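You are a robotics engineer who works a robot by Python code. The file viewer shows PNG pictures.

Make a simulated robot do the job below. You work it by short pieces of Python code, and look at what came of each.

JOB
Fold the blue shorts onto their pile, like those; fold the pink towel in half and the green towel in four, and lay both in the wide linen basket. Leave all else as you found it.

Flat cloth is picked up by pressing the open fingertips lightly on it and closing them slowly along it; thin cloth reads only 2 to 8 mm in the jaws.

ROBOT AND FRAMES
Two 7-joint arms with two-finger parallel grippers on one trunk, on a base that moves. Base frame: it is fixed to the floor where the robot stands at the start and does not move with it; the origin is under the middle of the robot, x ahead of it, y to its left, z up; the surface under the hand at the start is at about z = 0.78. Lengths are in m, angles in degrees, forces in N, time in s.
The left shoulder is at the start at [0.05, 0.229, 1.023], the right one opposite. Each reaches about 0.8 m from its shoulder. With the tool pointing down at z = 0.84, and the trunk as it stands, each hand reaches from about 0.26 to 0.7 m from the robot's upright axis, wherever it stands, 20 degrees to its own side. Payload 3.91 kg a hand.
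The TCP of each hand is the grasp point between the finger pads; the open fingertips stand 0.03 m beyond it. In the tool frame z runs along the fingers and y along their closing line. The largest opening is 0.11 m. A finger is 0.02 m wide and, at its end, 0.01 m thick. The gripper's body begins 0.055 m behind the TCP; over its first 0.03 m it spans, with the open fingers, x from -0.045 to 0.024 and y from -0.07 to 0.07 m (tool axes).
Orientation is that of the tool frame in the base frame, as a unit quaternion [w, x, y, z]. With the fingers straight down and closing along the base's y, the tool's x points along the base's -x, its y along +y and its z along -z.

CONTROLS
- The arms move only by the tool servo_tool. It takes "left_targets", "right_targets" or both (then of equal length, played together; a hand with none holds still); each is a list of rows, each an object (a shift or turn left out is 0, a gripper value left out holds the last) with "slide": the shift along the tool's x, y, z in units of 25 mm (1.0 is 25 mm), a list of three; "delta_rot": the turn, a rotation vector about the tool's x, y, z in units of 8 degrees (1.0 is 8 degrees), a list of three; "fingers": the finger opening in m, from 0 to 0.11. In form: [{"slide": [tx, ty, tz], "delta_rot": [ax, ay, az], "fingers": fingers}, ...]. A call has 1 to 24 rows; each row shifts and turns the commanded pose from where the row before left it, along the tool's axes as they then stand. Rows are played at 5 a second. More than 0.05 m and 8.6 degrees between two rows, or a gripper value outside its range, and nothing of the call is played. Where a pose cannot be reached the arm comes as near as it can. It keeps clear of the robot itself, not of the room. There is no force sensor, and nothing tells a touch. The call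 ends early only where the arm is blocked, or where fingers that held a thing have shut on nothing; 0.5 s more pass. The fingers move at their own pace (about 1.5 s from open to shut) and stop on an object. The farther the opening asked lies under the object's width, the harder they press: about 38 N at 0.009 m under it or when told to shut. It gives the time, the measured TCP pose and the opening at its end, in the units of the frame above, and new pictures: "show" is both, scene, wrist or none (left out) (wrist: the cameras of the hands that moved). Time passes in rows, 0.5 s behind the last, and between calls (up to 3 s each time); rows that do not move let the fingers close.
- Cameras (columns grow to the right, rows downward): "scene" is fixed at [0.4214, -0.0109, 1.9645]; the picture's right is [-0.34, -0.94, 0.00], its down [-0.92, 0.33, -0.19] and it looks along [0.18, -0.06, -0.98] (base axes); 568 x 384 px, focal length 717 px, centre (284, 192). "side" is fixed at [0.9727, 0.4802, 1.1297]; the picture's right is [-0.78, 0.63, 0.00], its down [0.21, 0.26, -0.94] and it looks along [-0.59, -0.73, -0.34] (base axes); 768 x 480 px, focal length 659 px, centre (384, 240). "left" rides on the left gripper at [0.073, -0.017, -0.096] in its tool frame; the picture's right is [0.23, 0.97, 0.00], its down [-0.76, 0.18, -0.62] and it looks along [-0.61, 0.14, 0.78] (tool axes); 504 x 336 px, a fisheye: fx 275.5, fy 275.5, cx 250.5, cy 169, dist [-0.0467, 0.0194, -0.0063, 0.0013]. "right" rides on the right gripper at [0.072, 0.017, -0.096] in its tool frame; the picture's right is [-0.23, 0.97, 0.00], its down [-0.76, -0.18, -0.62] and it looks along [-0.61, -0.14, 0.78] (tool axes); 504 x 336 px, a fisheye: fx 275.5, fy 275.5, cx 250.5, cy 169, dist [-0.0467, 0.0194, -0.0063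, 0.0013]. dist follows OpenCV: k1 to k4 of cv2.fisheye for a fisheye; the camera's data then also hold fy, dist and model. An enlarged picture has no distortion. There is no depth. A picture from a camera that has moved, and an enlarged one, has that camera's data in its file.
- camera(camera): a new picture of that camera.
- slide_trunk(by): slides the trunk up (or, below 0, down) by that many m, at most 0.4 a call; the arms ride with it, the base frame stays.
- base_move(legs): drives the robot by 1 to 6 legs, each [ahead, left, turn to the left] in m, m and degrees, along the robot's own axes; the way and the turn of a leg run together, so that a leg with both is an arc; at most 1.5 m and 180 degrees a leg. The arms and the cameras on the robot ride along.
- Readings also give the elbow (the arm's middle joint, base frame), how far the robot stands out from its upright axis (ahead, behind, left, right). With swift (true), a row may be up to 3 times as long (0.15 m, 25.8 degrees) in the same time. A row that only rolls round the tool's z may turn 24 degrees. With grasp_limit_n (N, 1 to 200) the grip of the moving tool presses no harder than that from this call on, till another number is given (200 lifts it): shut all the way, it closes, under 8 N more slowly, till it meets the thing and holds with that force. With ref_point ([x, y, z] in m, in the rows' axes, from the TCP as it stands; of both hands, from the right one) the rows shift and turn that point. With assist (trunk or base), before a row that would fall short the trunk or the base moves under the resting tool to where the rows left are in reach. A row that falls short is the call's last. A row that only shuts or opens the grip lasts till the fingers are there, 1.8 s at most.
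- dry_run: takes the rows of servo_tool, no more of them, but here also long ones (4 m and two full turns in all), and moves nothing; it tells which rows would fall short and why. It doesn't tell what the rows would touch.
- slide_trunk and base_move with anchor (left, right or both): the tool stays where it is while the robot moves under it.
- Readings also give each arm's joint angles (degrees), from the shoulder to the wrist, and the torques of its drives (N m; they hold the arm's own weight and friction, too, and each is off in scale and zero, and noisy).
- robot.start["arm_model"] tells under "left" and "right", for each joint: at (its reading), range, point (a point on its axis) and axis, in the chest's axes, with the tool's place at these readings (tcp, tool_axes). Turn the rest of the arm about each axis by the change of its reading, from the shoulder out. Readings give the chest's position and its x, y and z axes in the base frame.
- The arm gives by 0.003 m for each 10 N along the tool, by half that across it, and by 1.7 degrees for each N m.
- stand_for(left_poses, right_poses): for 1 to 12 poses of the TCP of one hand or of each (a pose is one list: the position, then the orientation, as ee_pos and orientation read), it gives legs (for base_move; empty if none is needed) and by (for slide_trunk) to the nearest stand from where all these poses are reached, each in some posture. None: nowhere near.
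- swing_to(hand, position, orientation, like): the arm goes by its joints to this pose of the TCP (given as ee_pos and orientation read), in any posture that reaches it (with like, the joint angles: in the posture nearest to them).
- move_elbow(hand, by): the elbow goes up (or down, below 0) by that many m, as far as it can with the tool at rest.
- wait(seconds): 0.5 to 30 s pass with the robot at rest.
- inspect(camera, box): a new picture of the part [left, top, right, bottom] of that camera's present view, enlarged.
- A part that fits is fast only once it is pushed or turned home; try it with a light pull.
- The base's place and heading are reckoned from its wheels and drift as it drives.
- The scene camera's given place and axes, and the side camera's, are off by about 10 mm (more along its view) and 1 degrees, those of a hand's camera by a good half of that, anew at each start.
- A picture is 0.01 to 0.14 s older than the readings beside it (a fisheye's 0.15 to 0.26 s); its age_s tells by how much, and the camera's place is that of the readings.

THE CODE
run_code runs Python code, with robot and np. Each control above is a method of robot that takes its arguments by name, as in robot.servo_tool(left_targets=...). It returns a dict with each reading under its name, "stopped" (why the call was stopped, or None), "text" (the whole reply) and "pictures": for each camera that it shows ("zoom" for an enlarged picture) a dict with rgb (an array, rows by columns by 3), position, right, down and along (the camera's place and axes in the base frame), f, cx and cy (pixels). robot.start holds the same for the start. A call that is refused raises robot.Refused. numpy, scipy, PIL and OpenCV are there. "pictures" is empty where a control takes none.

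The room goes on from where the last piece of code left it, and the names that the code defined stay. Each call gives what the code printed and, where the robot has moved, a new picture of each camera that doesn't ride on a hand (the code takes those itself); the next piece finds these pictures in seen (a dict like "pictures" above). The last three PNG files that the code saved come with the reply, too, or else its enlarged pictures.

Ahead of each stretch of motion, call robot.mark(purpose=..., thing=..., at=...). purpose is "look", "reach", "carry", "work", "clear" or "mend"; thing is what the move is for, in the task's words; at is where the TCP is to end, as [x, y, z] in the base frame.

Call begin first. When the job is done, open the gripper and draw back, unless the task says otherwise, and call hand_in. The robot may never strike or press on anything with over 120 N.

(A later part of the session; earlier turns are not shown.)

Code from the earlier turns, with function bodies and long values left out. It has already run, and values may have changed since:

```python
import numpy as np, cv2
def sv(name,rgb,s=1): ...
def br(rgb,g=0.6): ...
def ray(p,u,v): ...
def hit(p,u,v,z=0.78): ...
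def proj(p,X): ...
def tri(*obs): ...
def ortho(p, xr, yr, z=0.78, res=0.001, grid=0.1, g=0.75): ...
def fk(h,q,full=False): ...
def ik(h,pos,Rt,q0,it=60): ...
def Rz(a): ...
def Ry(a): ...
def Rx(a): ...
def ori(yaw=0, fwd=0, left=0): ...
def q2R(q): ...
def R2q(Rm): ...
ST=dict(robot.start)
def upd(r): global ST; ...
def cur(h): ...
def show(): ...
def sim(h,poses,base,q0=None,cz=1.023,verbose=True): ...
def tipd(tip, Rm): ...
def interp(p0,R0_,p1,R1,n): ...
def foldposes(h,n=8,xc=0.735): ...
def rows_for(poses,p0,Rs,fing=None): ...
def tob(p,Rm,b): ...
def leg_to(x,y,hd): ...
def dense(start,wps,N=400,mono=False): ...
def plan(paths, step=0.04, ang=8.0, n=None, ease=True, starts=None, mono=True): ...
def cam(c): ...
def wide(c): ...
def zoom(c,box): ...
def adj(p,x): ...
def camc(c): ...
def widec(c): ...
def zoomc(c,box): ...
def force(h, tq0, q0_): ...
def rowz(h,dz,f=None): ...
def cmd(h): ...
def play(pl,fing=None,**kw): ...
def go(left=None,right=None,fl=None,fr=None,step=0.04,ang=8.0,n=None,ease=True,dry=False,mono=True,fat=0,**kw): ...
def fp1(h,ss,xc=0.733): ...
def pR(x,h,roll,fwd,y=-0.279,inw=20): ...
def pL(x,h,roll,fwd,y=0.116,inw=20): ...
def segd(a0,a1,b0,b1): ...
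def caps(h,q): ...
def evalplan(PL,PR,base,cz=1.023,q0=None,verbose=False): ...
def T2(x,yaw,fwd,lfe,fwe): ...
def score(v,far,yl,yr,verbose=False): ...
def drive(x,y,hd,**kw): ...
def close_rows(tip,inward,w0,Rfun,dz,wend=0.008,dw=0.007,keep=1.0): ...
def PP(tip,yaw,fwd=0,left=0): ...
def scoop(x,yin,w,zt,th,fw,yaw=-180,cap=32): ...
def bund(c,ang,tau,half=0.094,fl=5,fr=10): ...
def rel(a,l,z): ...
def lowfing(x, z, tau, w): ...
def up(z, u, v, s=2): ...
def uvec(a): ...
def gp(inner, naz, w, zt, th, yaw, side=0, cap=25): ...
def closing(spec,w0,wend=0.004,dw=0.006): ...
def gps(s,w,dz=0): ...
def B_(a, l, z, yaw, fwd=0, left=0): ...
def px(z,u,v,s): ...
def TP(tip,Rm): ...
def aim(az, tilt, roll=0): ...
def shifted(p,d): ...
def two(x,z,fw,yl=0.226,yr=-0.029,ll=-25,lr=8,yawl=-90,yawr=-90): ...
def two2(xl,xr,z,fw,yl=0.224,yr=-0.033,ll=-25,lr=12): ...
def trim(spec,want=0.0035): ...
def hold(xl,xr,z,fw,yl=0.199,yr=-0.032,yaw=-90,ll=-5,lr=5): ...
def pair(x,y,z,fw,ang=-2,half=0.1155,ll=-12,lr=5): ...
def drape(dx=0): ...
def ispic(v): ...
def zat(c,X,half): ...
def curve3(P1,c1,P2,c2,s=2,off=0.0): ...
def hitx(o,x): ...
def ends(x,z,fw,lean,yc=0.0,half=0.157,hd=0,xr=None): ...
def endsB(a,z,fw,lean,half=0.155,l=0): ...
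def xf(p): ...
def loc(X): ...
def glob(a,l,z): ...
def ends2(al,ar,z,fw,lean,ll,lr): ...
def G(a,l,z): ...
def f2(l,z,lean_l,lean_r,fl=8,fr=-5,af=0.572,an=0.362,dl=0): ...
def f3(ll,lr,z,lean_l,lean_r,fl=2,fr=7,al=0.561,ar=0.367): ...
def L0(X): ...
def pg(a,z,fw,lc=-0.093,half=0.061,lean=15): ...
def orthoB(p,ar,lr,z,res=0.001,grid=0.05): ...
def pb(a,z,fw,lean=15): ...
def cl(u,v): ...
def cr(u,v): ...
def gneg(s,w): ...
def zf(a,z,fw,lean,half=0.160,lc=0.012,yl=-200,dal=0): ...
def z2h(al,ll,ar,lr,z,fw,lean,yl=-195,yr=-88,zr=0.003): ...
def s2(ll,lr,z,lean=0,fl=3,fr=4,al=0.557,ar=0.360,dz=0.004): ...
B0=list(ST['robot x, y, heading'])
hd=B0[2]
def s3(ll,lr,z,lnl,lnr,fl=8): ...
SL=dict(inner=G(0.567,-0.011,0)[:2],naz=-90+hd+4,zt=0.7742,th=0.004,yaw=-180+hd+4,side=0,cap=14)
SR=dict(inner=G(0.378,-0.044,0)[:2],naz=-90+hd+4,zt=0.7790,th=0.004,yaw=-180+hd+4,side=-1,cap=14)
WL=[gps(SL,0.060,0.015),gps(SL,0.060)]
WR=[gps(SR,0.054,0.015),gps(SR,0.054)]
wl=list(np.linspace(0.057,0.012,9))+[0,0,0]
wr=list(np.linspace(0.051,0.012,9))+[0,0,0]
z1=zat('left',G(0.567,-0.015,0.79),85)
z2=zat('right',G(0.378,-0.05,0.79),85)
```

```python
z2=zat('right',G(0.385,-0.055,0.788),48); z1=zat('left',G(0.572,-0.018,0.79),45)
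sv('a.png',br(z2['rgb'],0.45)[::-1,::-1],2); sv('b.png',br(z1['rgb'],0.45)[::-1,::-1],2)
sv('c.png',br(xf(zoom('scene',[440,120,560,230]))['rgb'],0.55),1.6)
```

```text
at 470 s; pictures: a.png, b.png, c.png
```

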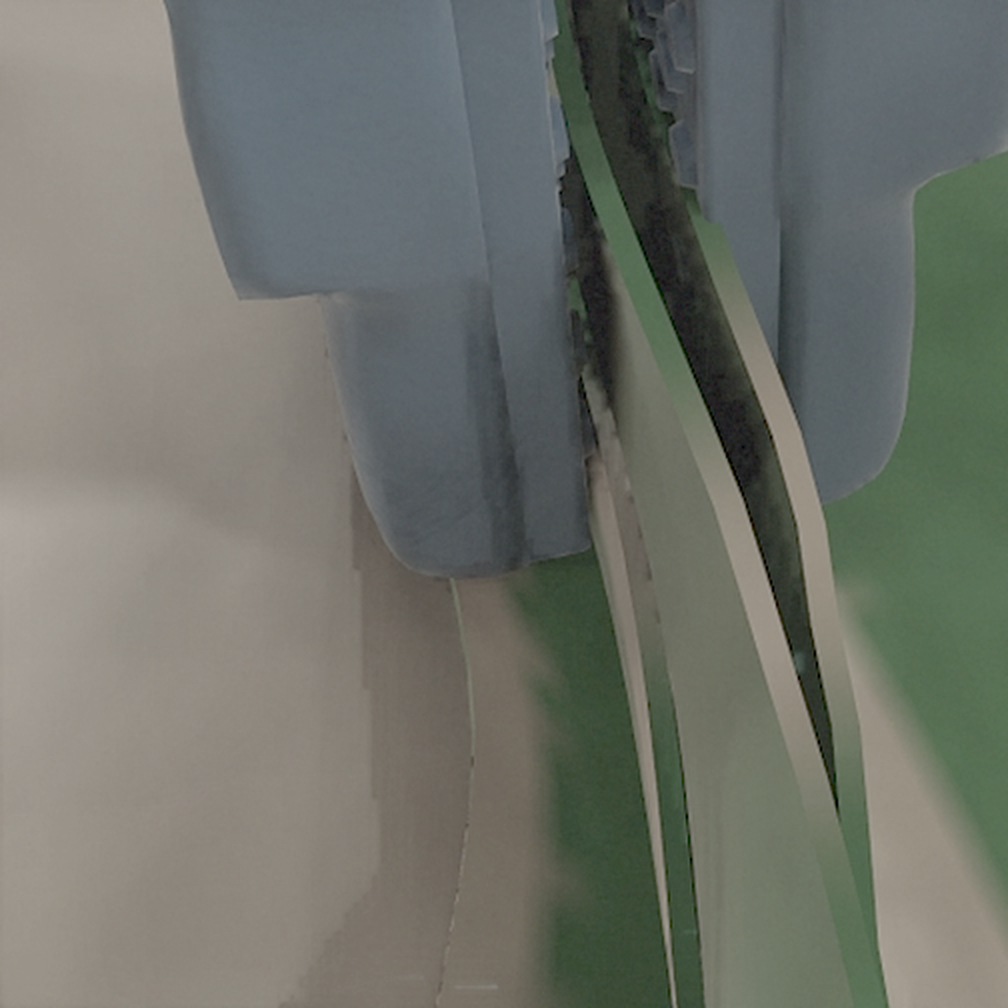

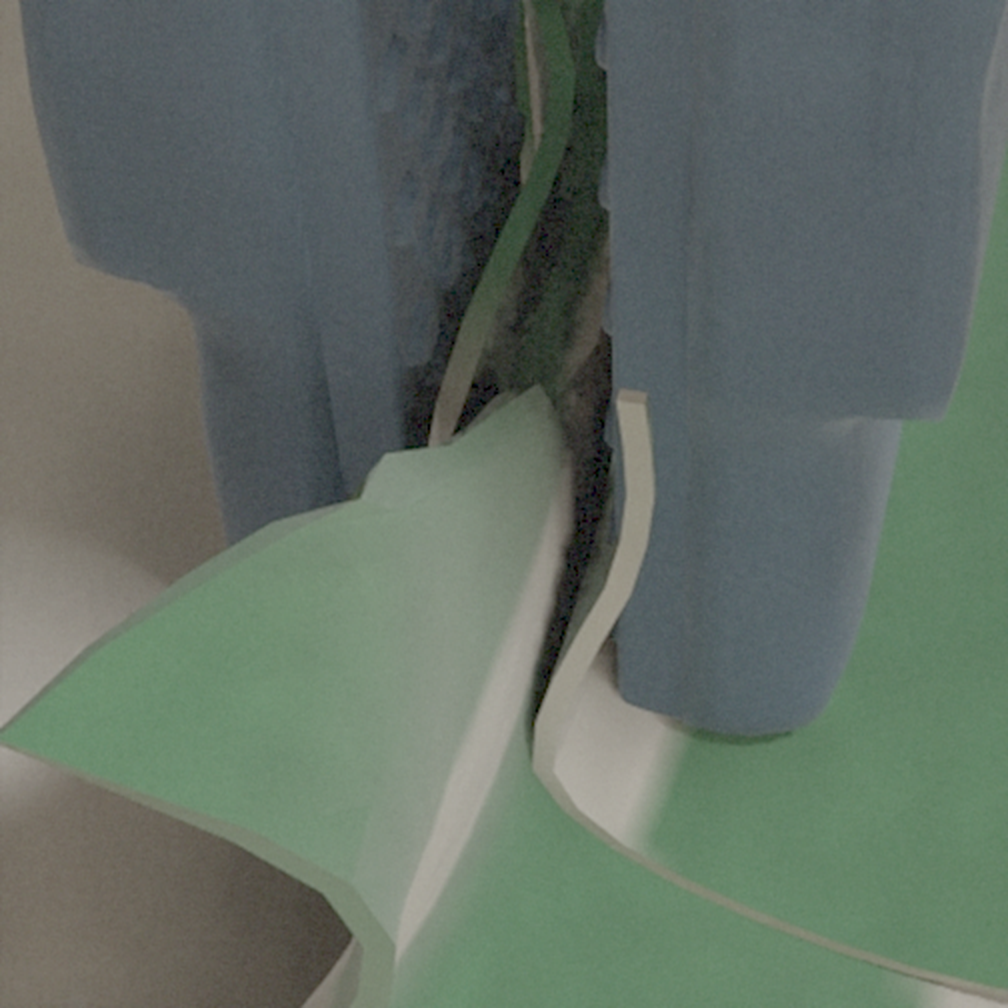

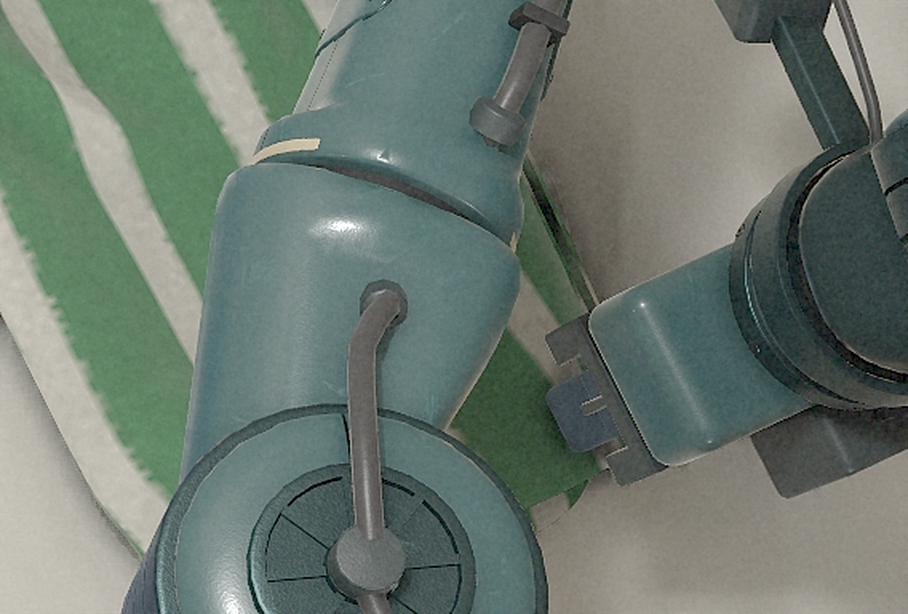

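```python
def rot(ca,cl,z,th,fw=0,lf=0,half=0.096,lean=0,dz=0.004):
    d=np.array([np.cos(np.radians(th)),np.sin(np.radians(th))]); yaw=-176+(th-10.5)*86/79.5
    return (TP(G(ca+half*d[0],cl+half*d[1],z),Rz(hd)@ori(yaw,fw,lf-lean)),TP(G(ca-half*d[0],cl-half*d[1],z+dz),Rz(hd)@ori(yaw,fw,lf+lean)))
for h in('left','right'): p,Rm=cur(h); print(h,L0(p+0.03*Rm[:,2]))
A=[rot(0.4725,-0.024,0.812,10.7,1,9),rot(0.47,0.015,0.88,11,3,5),rot(0.475,0.045,0.955,14,5,0)]
print(evalplan([a for a,b in A],[b for a,b in A],B0,cz=1.10))
if go(left=[a for a,b in A],right=[b for a,b in A],dry=True):
    robot.mark(purpose='carry',thing='green towel',at=list(map(float,A[-1][0][0])))
    go(left=[a for a,b in A],right=[b for a,b in A],step=0.022)
    z1=zat('left',G(0.567,0.065,0.92),100); z2=zat('right',G(0.38,0.02,0.93),100)
    sv('a.png',np.hstack([br(z1['rgb'],0.6)[::-1,::-1],br(z2['rgb'],0.6)[::-1,::-1]]),1.5)
    sv('b.png',br(zoom('side',[90,100,380,300])['rgb'],0.7),1.3)
```

```text
left [ 0.5676 -0.0147  0.7809]
right [ 0.378  -0.0482  0.7858]
(np.float64(0.0), np.float64(0.036), np.float64(0.191), 16)
7 rows: every row is in reach
left 11 rows; off [0.5 0.4 0.5] mm 0.1 deg; w 0.0067
right 11 rows; off [-0.1  0.7  0.2] mm 0.3 deg; w 0.004
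at 474 s; pictures: scene, side, a.png, b.png
```

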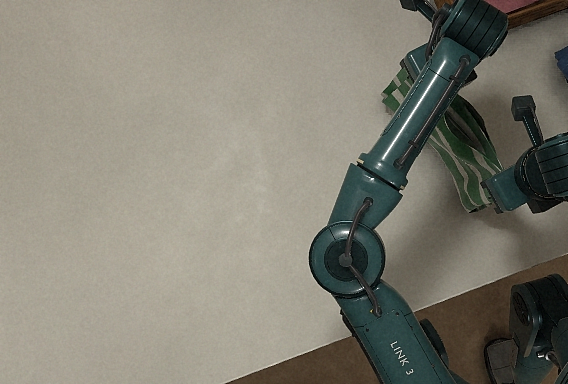

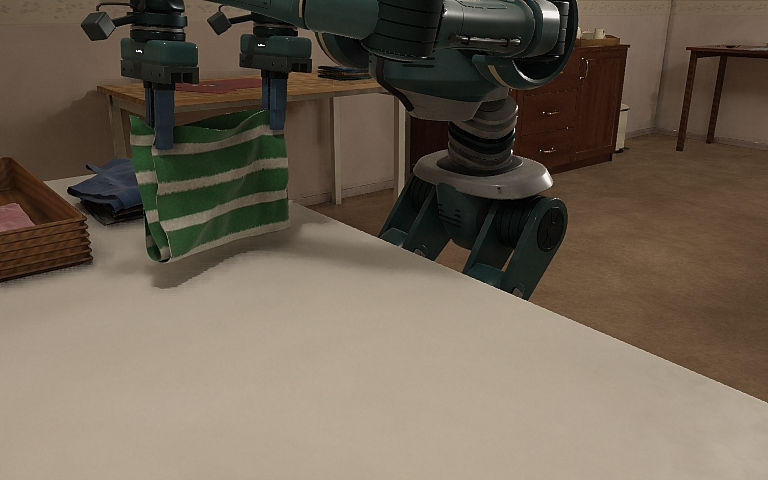

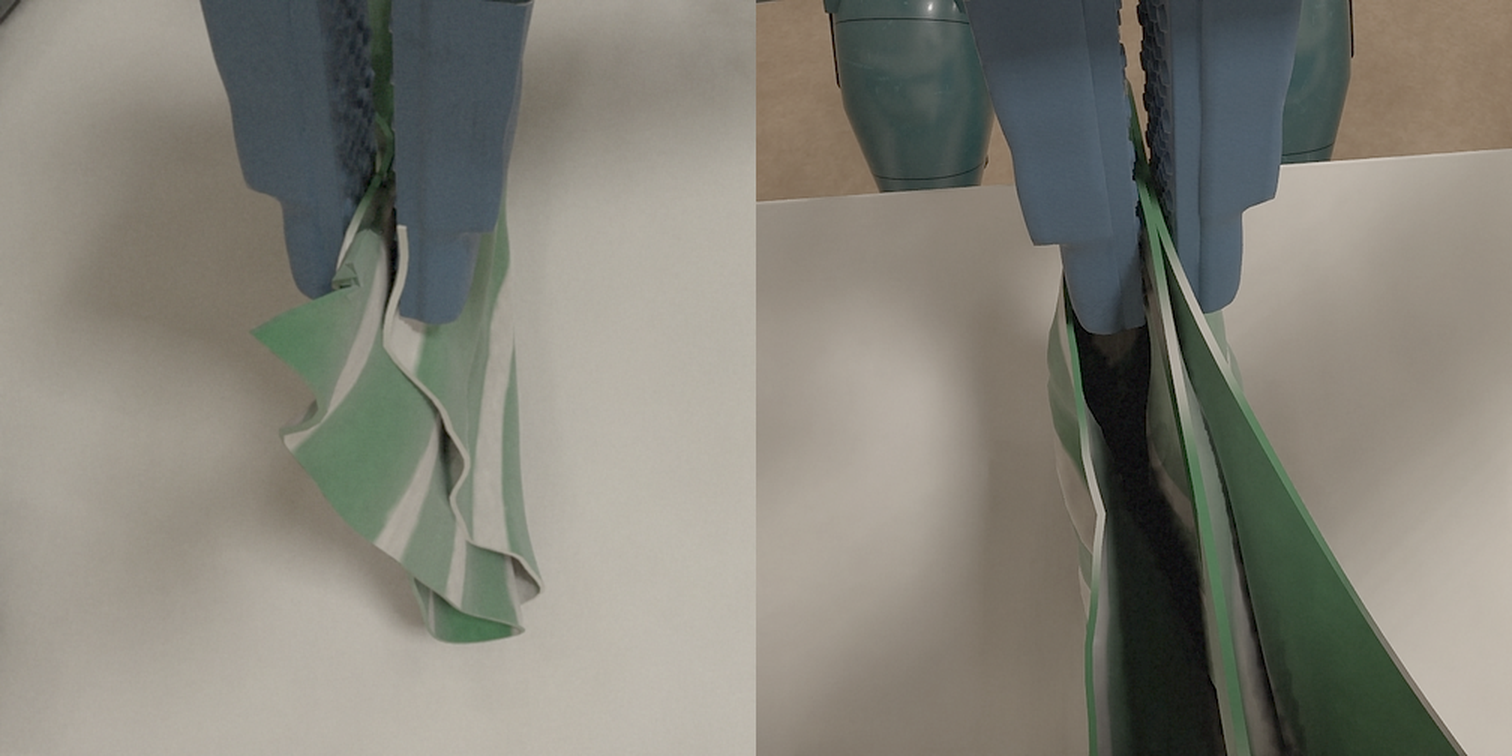

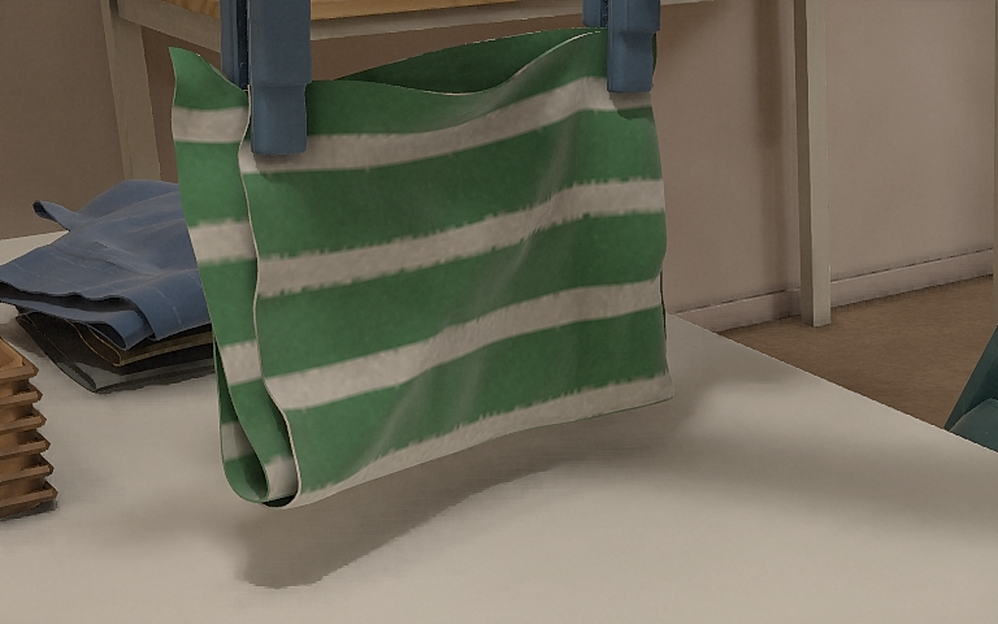

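```python
A=[rot(0.49,0.035,1.0,35,8,0,0.0965),rot(0.53,0.015,1.03,63,15,0,0.0975,2),rot(0.61,0.0,1.04,90,28,0,0.0985,4)]
print(evalplan([a for a,b in A],[b for a,b in A],B0,cz=1.10))
if go(left=[a for a,b in A],right=[b for a,b in A],dry=True):
    robot.mark(purpose='carry',thing='green towel',at=[0.77,-0.57,0.84])
    go(left=[a for a,b in A],right=[b for a,b in A],step=0.03,ang=7)
    drive(0.114,-0.630,-3.7)
    B_old=list(B0); B0=list(ST['robot x, y, heading']); hd=B0[2]; show()
    zl=widec('left'); zr=widec('right')
    sv('a.png',orthoB(zl,(0.2,1.05),(-0.42,0.30),0.80,res=0.001)); sv('b.png',orthoB(zr,(0.2,1.05),(-0.42,0.30),0.804,res=0.001))
    sv('c.png',br(zoom('side',[0,20,300,290])['rgb'],0.7),1.2)
```

```text
(np.float64(0.0), np.float64(0.035), np.float64(0.201), 20)
13 rows: every row is in reach
left 14 rows; off [ 0.5  0.4 -0.7] mm 0.3 deg; w 0.0065
right 14 rows; off [ 0.   0.4 -0.9] mm 0.2 deg; w 0.004
left [ 0.7159 -0.5656  1.066 ] z [ 0.46 -0.1  -0.88] x [ 0.08  0.99 -0.07] w 0.0065 q [95.3, 24.4, -73.1, 80.5, 71.0, -90.3, -36.5] tq [13.64, 0.08, 5.14, -0.21, -0.32, 0.33, 0.06]
right [ 0.7023 -0.7654  1.0702] z [ 0.47  0.03 -0.88] x [0.05 1.   0.07] w 0.004 q [113.5, 25.2, -100.3, 80.5, -90.1, 74.2, -33.6] tq [16.36, -1.09, 7.63, -2.67, -0.36, -0.3, 0.05]
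base [0.1123, -0.6251, -3.9] chest [0.1135, -0.6267, 1.1] out [0.62, 0.3, 0.41, 0.41] t 480.0 stopped None
at 481 s; pictures: scene, side, a.png, b.png, c.png
```

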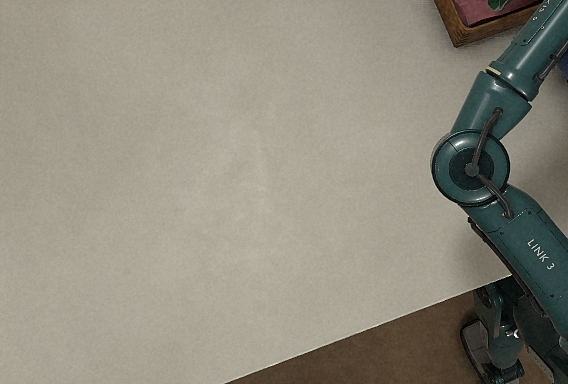

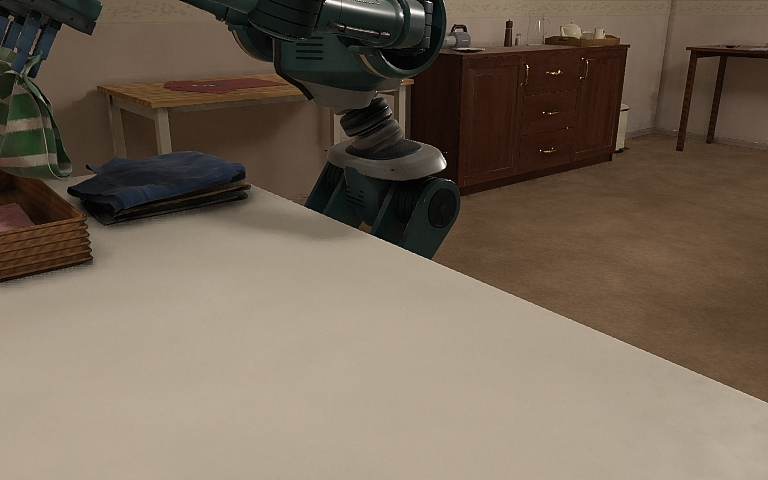

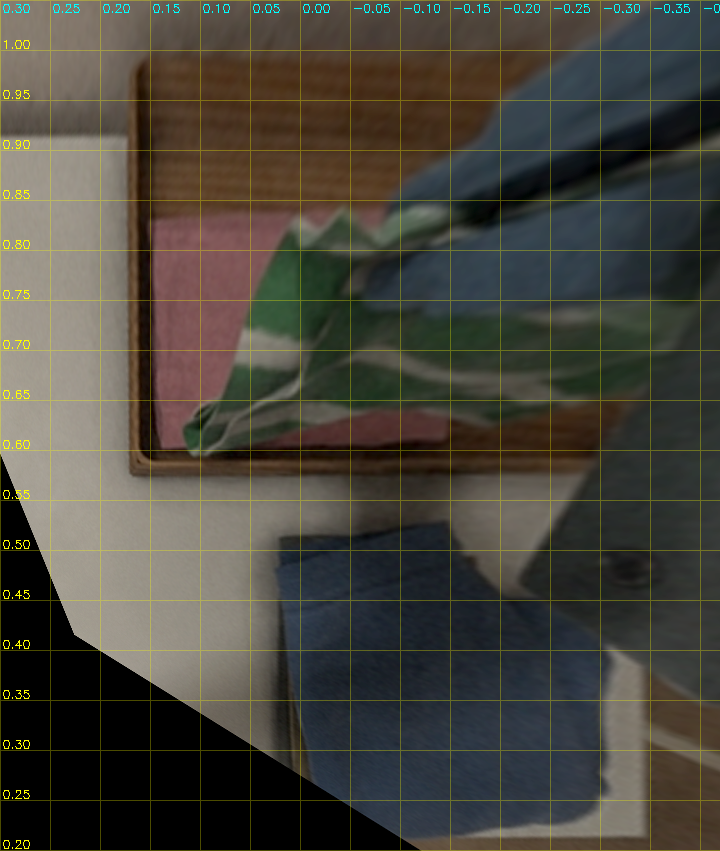

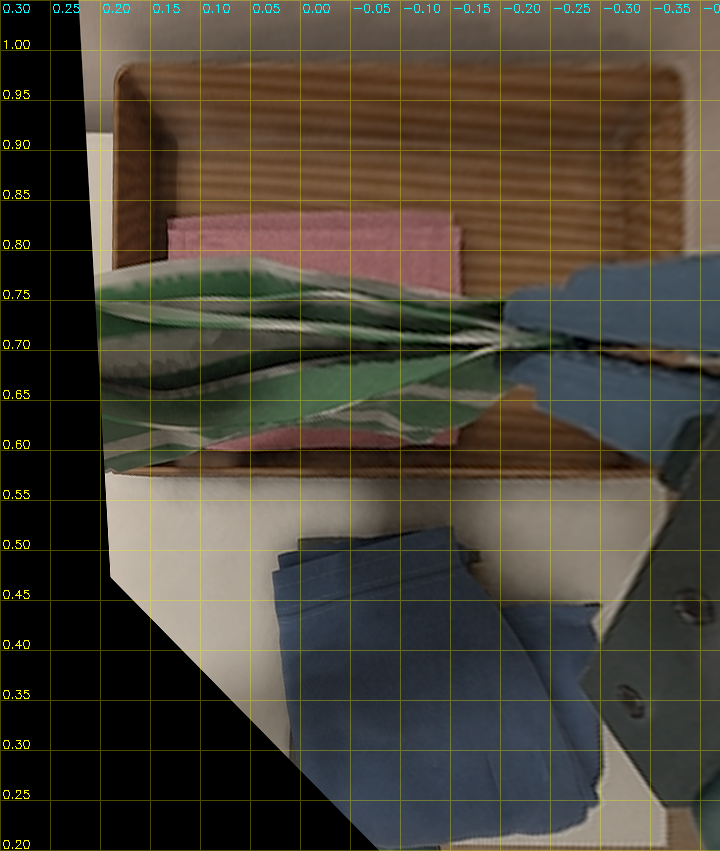

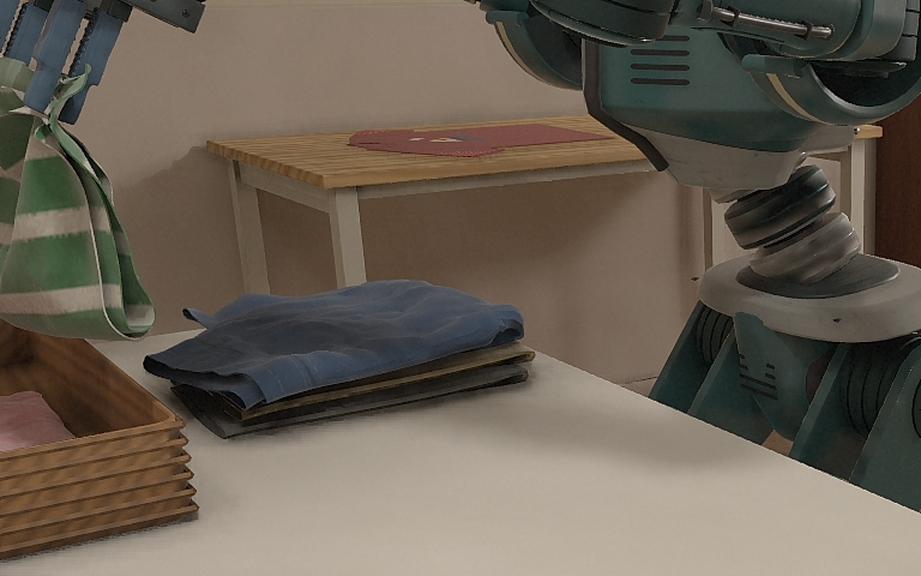

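```python
def pk(a,z,fw,lean=4,lc=-0.0135,half=0.0985): return rot(a,lc,z,90,fw,0,half,lean)
A=[pk(0.71,1.025,43),pk(0.785,0.985,58),pk(0.787,0.945,58),pk(0.742,0.897,46),pk(0.688,0.848,31)]
print(evalplan([a for a,b in A],[b for a,b in A],B0,cz=1.10))
if go(left=[a for a,b in A],right=[b for a,b in A],dry=True):
    robot.mark(purpose='carry',thing='green towel',at=list(map(float,pk(0.66,0.82,24)[0][0])))
    go(left=[a for a,b in A],right=[b for a,b in A],step=0.022,ang=6)
    pr_=camc('right'); pl_=camc('left')
    sv('a.png',np.vstack([br(pl_['rgb'],0.65)[::-1,::-1],br(pr_['rgb'],0.65)[::-1,::-1]]),1.8)
    sv('c.png',br(zoom('side',[0,100,200,290])['rgb'],0.65),1.2)
```

```text
(np.float64(0.0), np.float64(0.055), np.float64(0.249), 34)
11 rows: every row is in reach
left 18 rows; off [-0.1  0.3 -0.1] mm 0.3 deg; w 0.006
right 18 rows; off [-0.7  0.8 -0.3] mm 0.4 deg; w 0.004
at 486 s; pictures: scene, side, a.png, c.png
```

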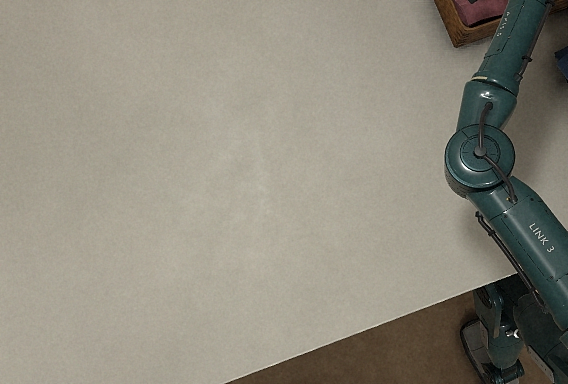

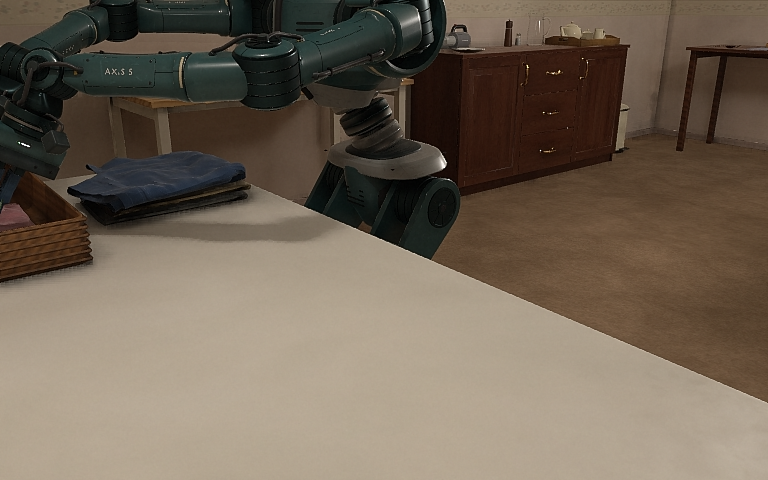

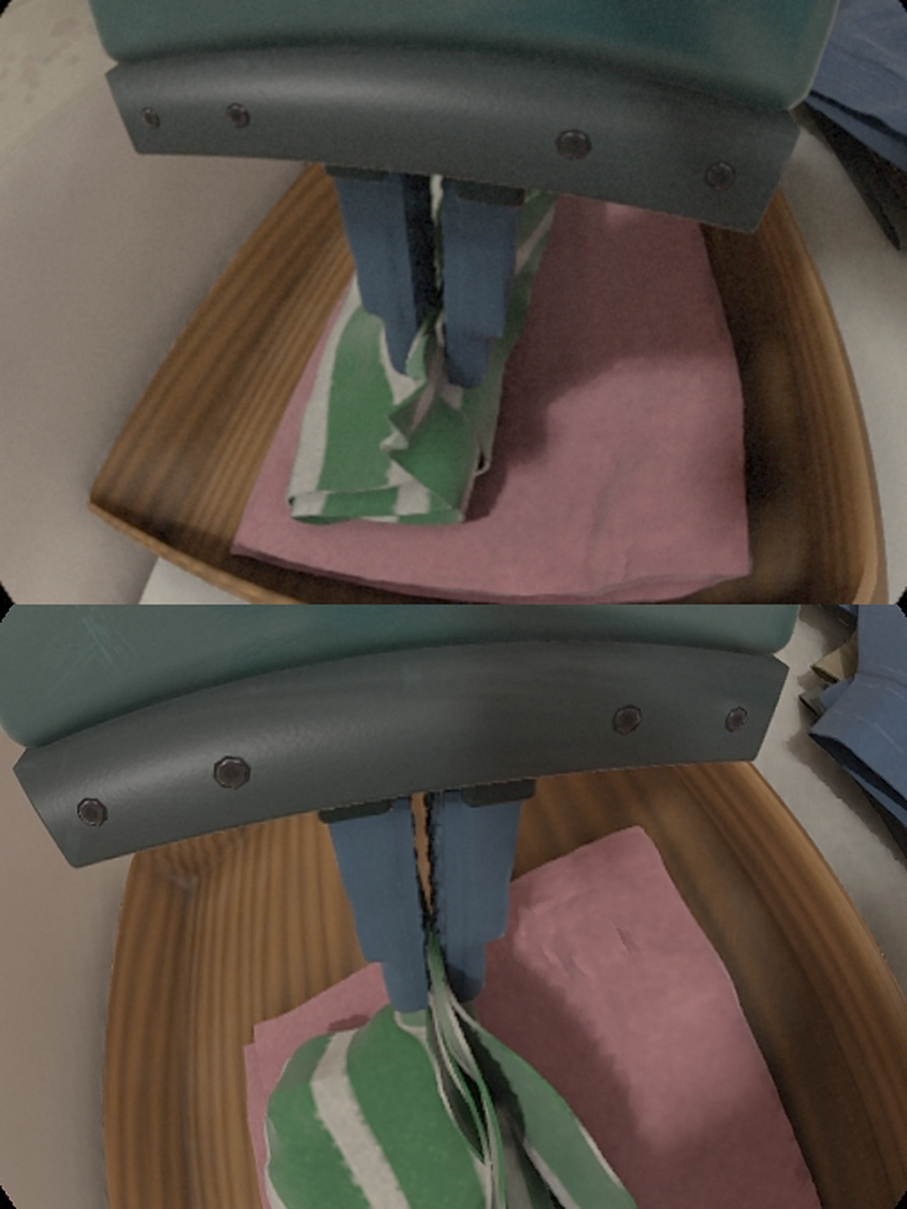

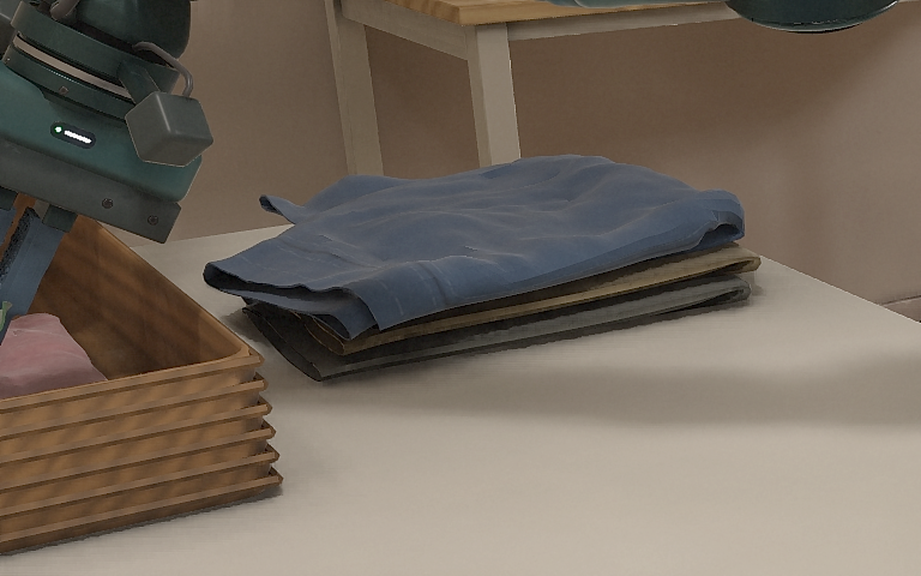

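```python
z1=zat('left',G(0.72,0.09,0.82),100); z2=zat('right',G(0.71,-0.08,0.825),120)
sv('a.png',np.hstack([br(z1['rgb'],0.6)[::-1,::-1],br(z2['rgb'],0.6)[::-1,::-1]]),1.5)
zl=widec('left'); zr=widec('right')
sv('b.png',np.hstack([orthoB(zl,(0.56,0.88),(-0.05,0.2),0.797,res=0.0005,grid=0.02),orthoB(zr,(0.56,0.88),(-0.2,0.05),0.802,res=0.0005,grid=0.02)]))
# height of the pink towel from its far corners, seen by both hands
sv('c.png',np.vstack([br(zl['rgb'],0.65)[::-1,::-1],br(zr['rgb'],0.65)[::-1,::-1]]),1.5)
```

```text
at 486 s; pictures: a.png, b.png, c.png
```

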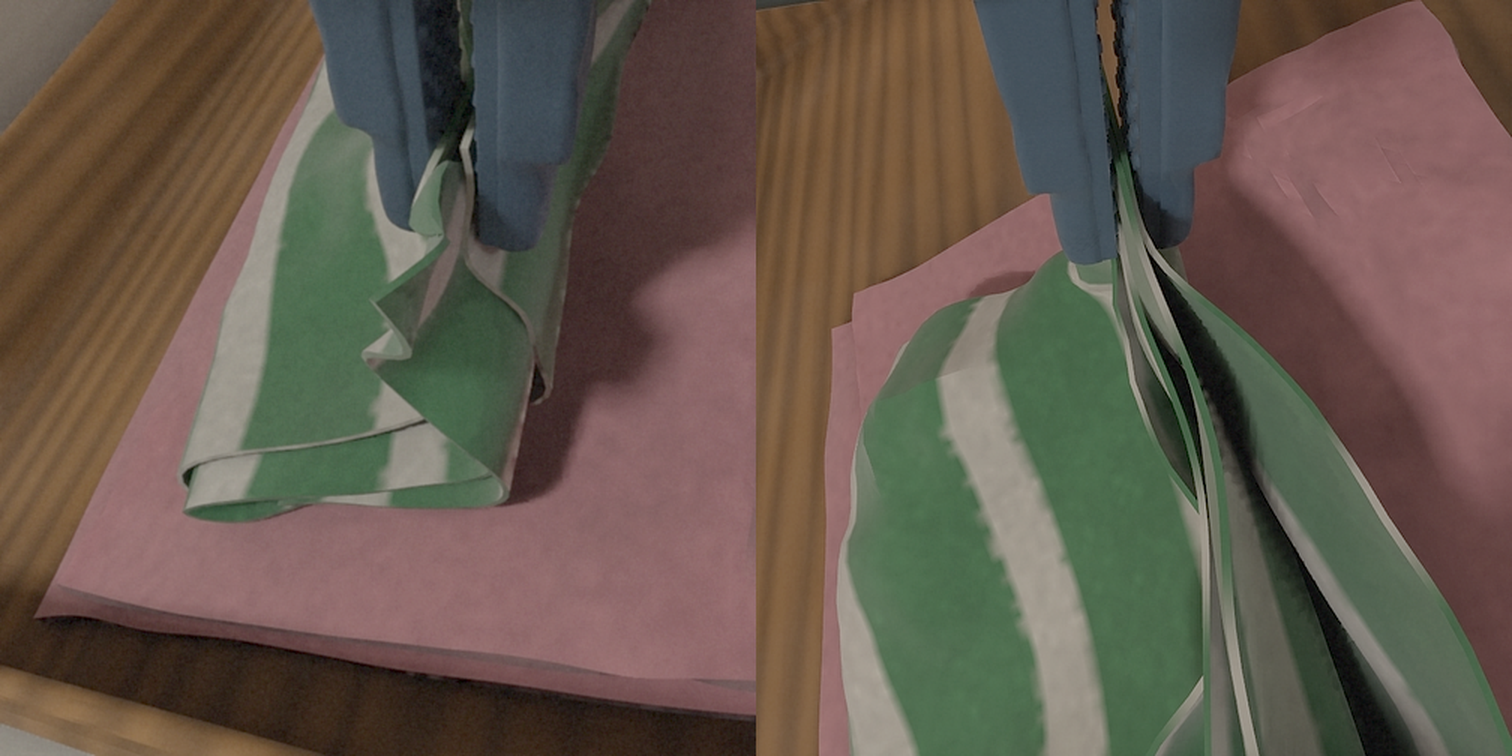

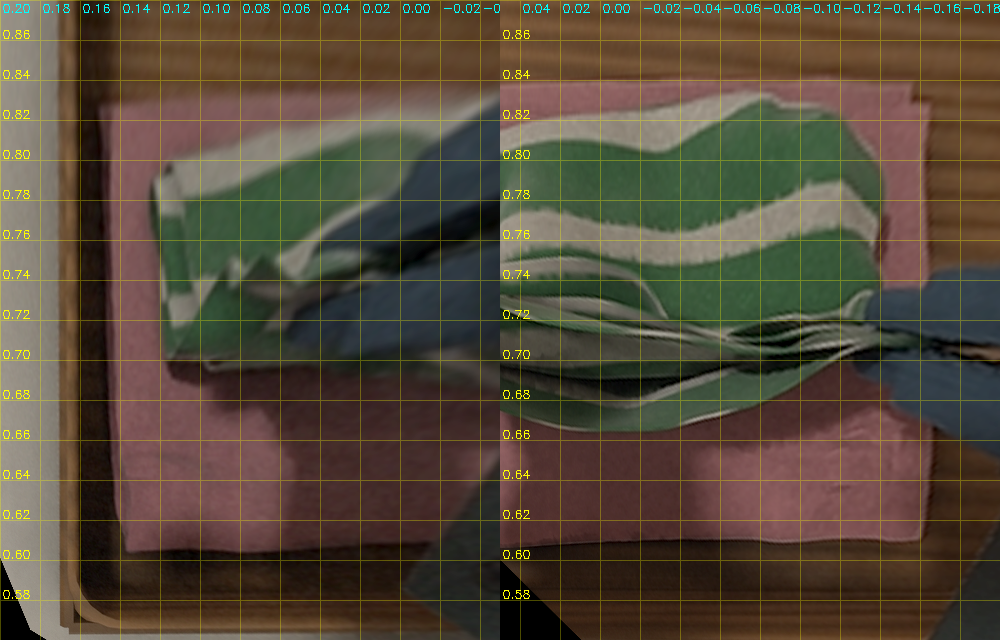

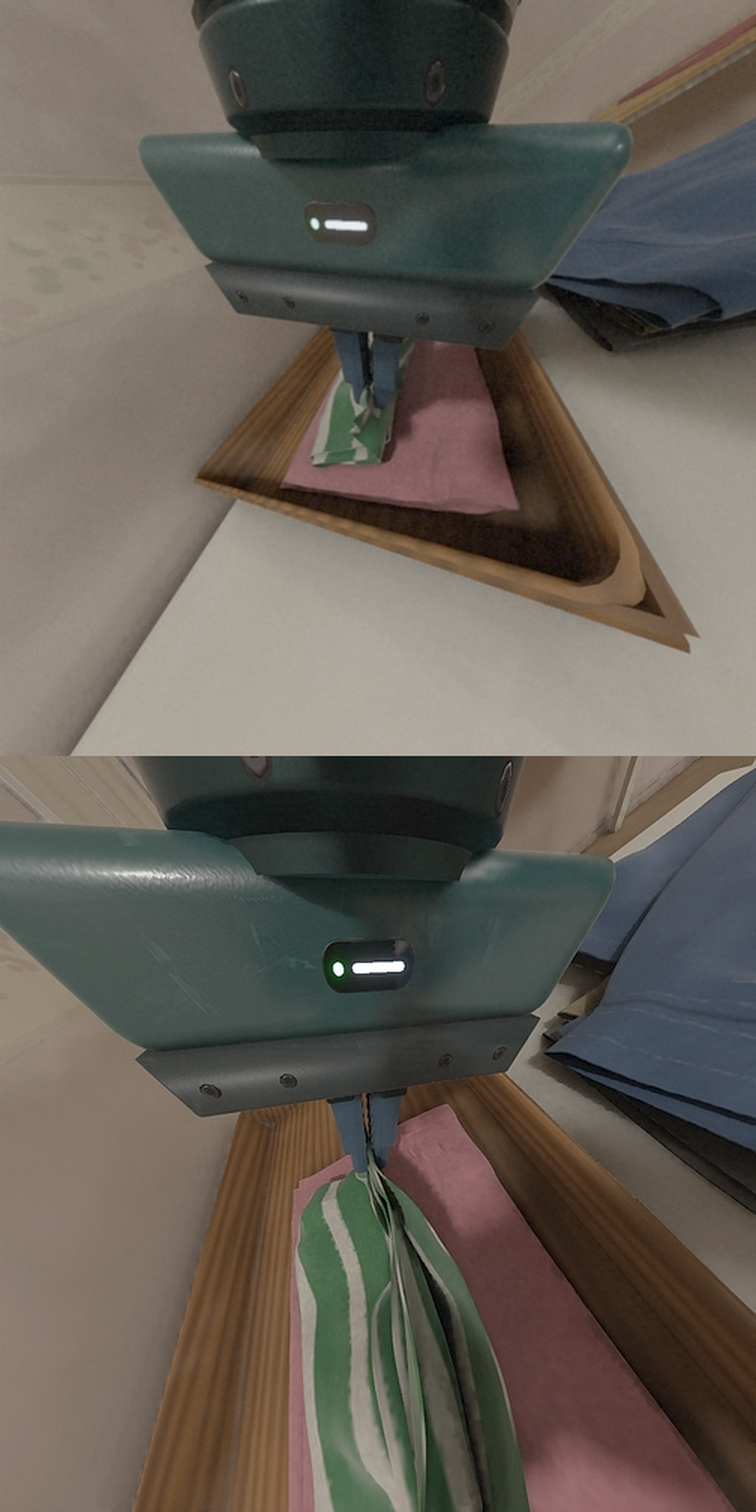

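```python
A=[pk(0.664,0.829,27),pk(0.654,0.815,25)]
if go(left=[a for a,b in A],right=[b for a,b in A],dry=True):
    go(left=[a for a,b in A],right=[b for a,b in A],step=0.016)
    z1=zat('left',G(0.69,0.09,0.81),120); z2=zat('right',G(0.68,-0.08,0.815),130)
    sv('a.png',np.hstack([br(z1['rgb'],0.6)[::-1,::-1],br(z2['rgb'],0.6)[::-1,::-1]]),1.5); show()
```

```text
3 rows: every row is in reach
left 5 rows; off [-0.4  0.3  0.8] mm 0.3 deg; w 0.006
right 5 rows; off [-0.3  0.7  0.5] mm 0.1 deg; w 0.004
left [ 0.7577 -0.5816  0.8429] z [ 0.41 -0.1  -0.9 ] x [ 0.08  0.99 -0.07] w 0.006 q [76.0, 18.1, -81.7, 66.0, 60.0, -68.4, -39.4] tq [13.98, -0.64, 4.93, 0.98, -0.23, 0.26, 0.05]
right [ 0.7441 -0.7818  0.8466] z [ 0.43  0.04 -0.9 ] x [0.05 1.   0.07] w 0.004 q [90.9, 21.2, -108.0, 68.9, -101.2, 54.6, -35.2] tq [18.59, -0.99, 7.25, -1.5, -0.17, -0.26, 0.04]
base [0.1116, -0.6247, -3.7] chest [0.1132, -0.6255, 1.0998] out [0.67, 0.3, 0.37, 0.39] t 487.1 stopped None
at 487 s; pictures: scene, side, a.png
```

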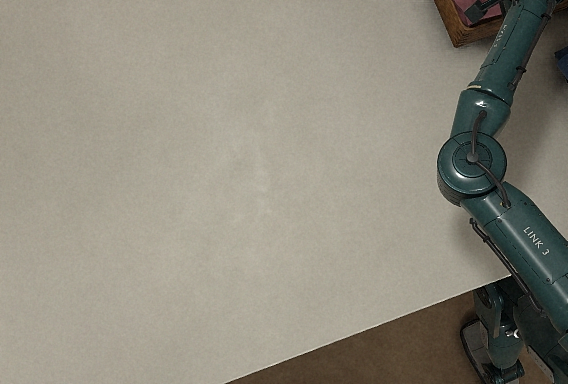

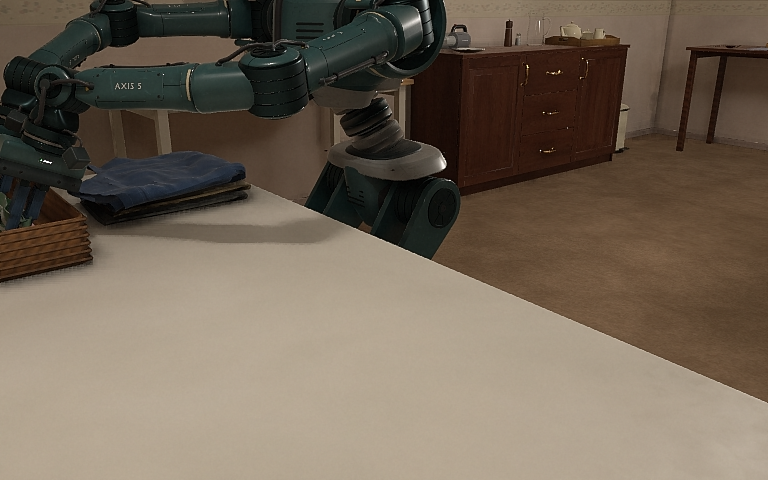

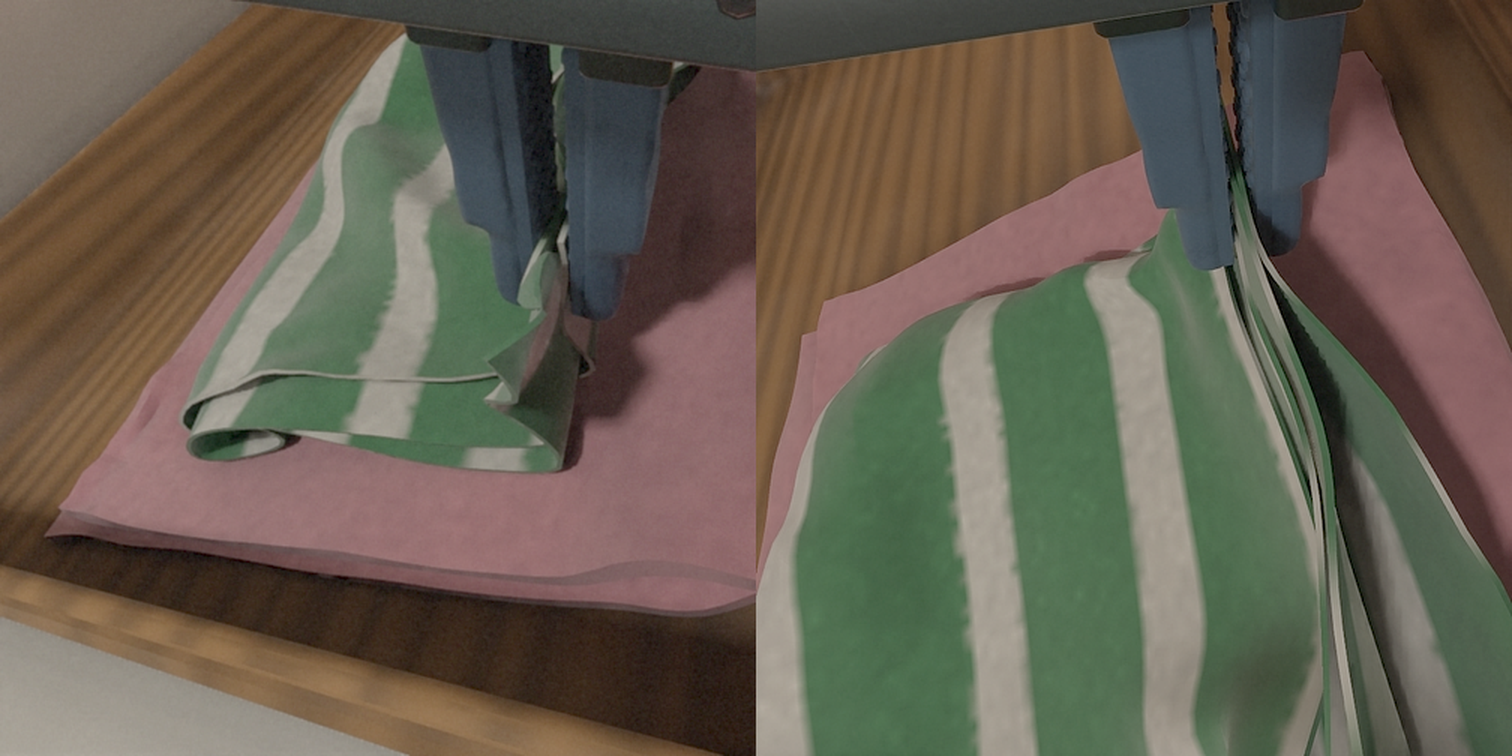

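```python
robot.mark(purpose='clear',thing='green towel',at=list(map(float,pk(0.66,0.95,20)[0][0])))
A=[pk(0.654,0.817,25),pk(0.651,0.818,23),pk(0.642,0.817,19),pk(0.632,0.816,14),pk(0.624,0.816,10)]
pl={'left':[a for a,b in A],'right':[b for a,b in A]}
t=robot.dry_run(**{h+'_targets':rows_for(pl[h],*cmd(h)) for h in pl})['text']; print(t)
if 'every row' in t:
    fs=[0.022,0.024,0.024,0.022,0.018]
    play(pl,{'left':fs,'right':fs})
    z1=zat('left',G(0.68,0.09,0.81),125); z2=zat('right',G(0.67,-0.08,0.815),135)
    sv('a.png',np.hstack([br(z1['rgb'],0.6)[::-1,::-1],br(z2['rgb'],0.6)[::-1,::-1]]),1.5)
```

```text
every row is in reach
left 5 rows; off [-0.8  0.2  0.3] mm 0.3 deg; w 0.018
right 5 rows; off [-1.1  0.3 -0.2] mm 0.3 deg; w 0.018
at 489 s; pictures: scene, side, a.png
```

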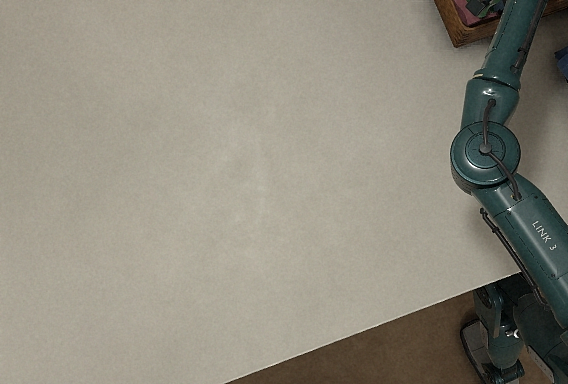

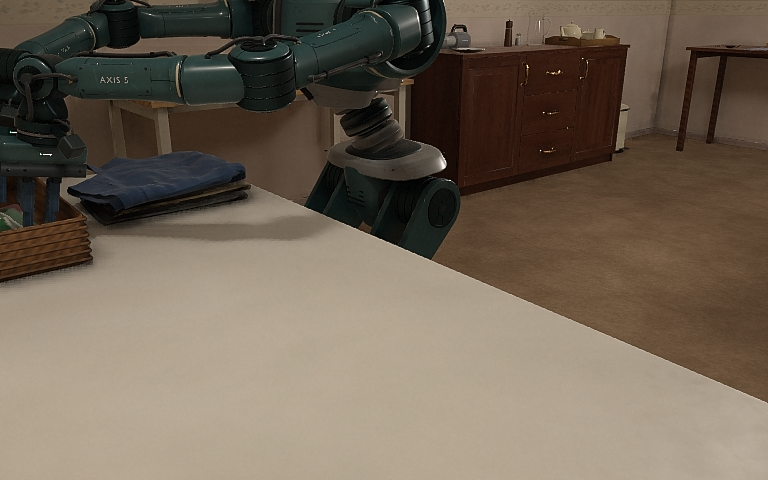

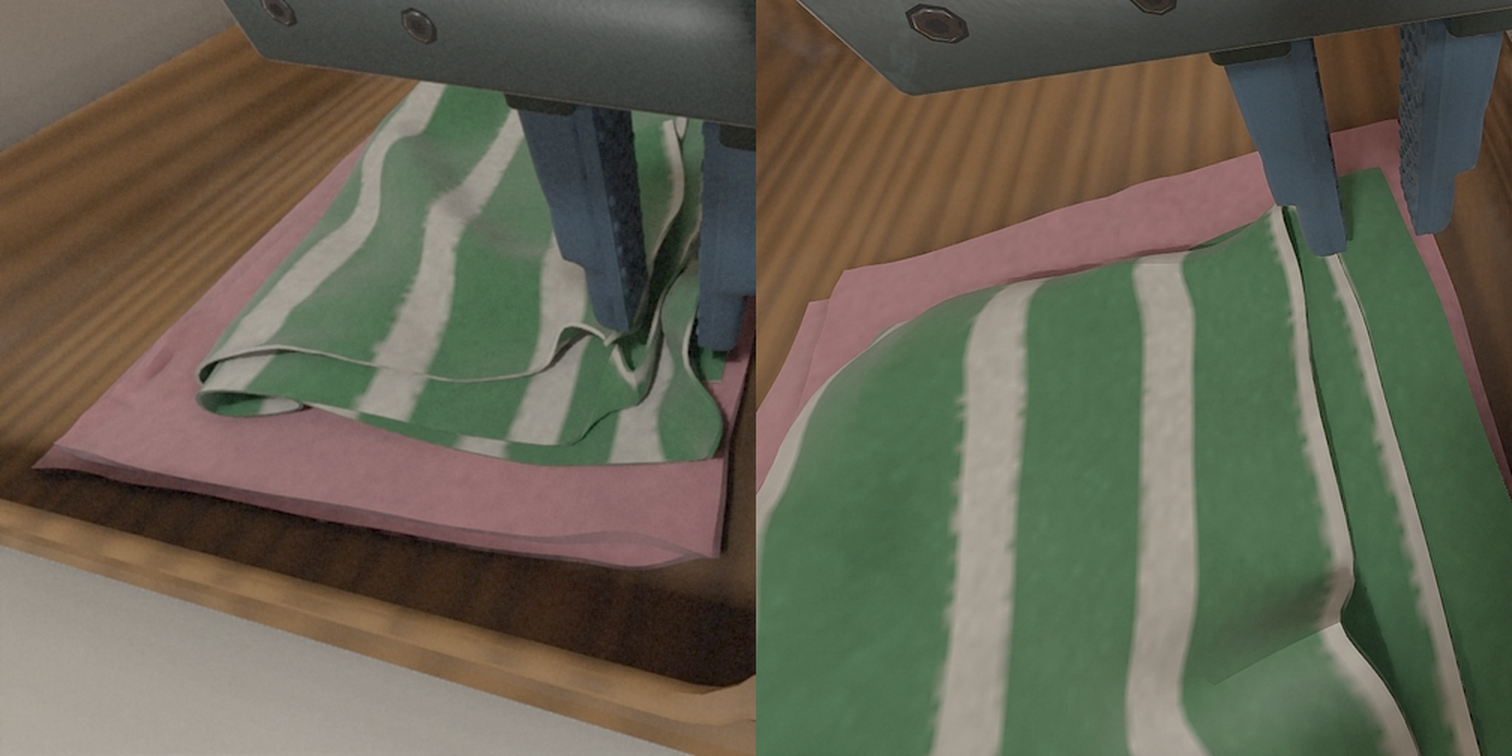

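```python
A=[pk(0.626,0.865,10),pk(0.635,0.93,13,half=0.11),pk(0.64,0.99,16,half=0.125)]
if go(left=[a for a,b in A],right=[b for a,b in A],dry=True):
    go(left=[a for a,b in A],right=[b for a,b in A],fl=0.08,fr=0.08,fat=0.4,step=0.035)
    zl=zat('left',G(0.71,0.0,0.81),150); zr=zat('right',G(0.71,-0.02,0.81),160)
    sv('a.png',np.hstack([br(zl['rgb'],0.65)[::-1,::-1],br(zr['rgb'],0.65)[::-1,::-1]]),1.6)
    wl_=camc('left'); wr_=camc('right')
    sv('b.png',np.vstack([orthoB(widec('left'),(0.56,0.88),(-0.2,0.2),0.803,res=0.0005,grid=0.02),orthoB(widec('right'),(0.56,0.88),(-0.2,0.2),0.808,res=0.0005,grid=0.02)]))
    sv('c.png',br(zoom('side',[0,150,130,290])['rgb'],0.65),1.2)
```

```text
7 rows: every row is in reach
left 7 rows; off [-0.9  0.5  0.5] mm 0.2 deg; w 0.0803
right 7 rows; off [-1.1  1.   0.7] mm 0.3 deg; w 0.0795
at 491 s; pictures: scene, side, a.png, b.png, c.png
```

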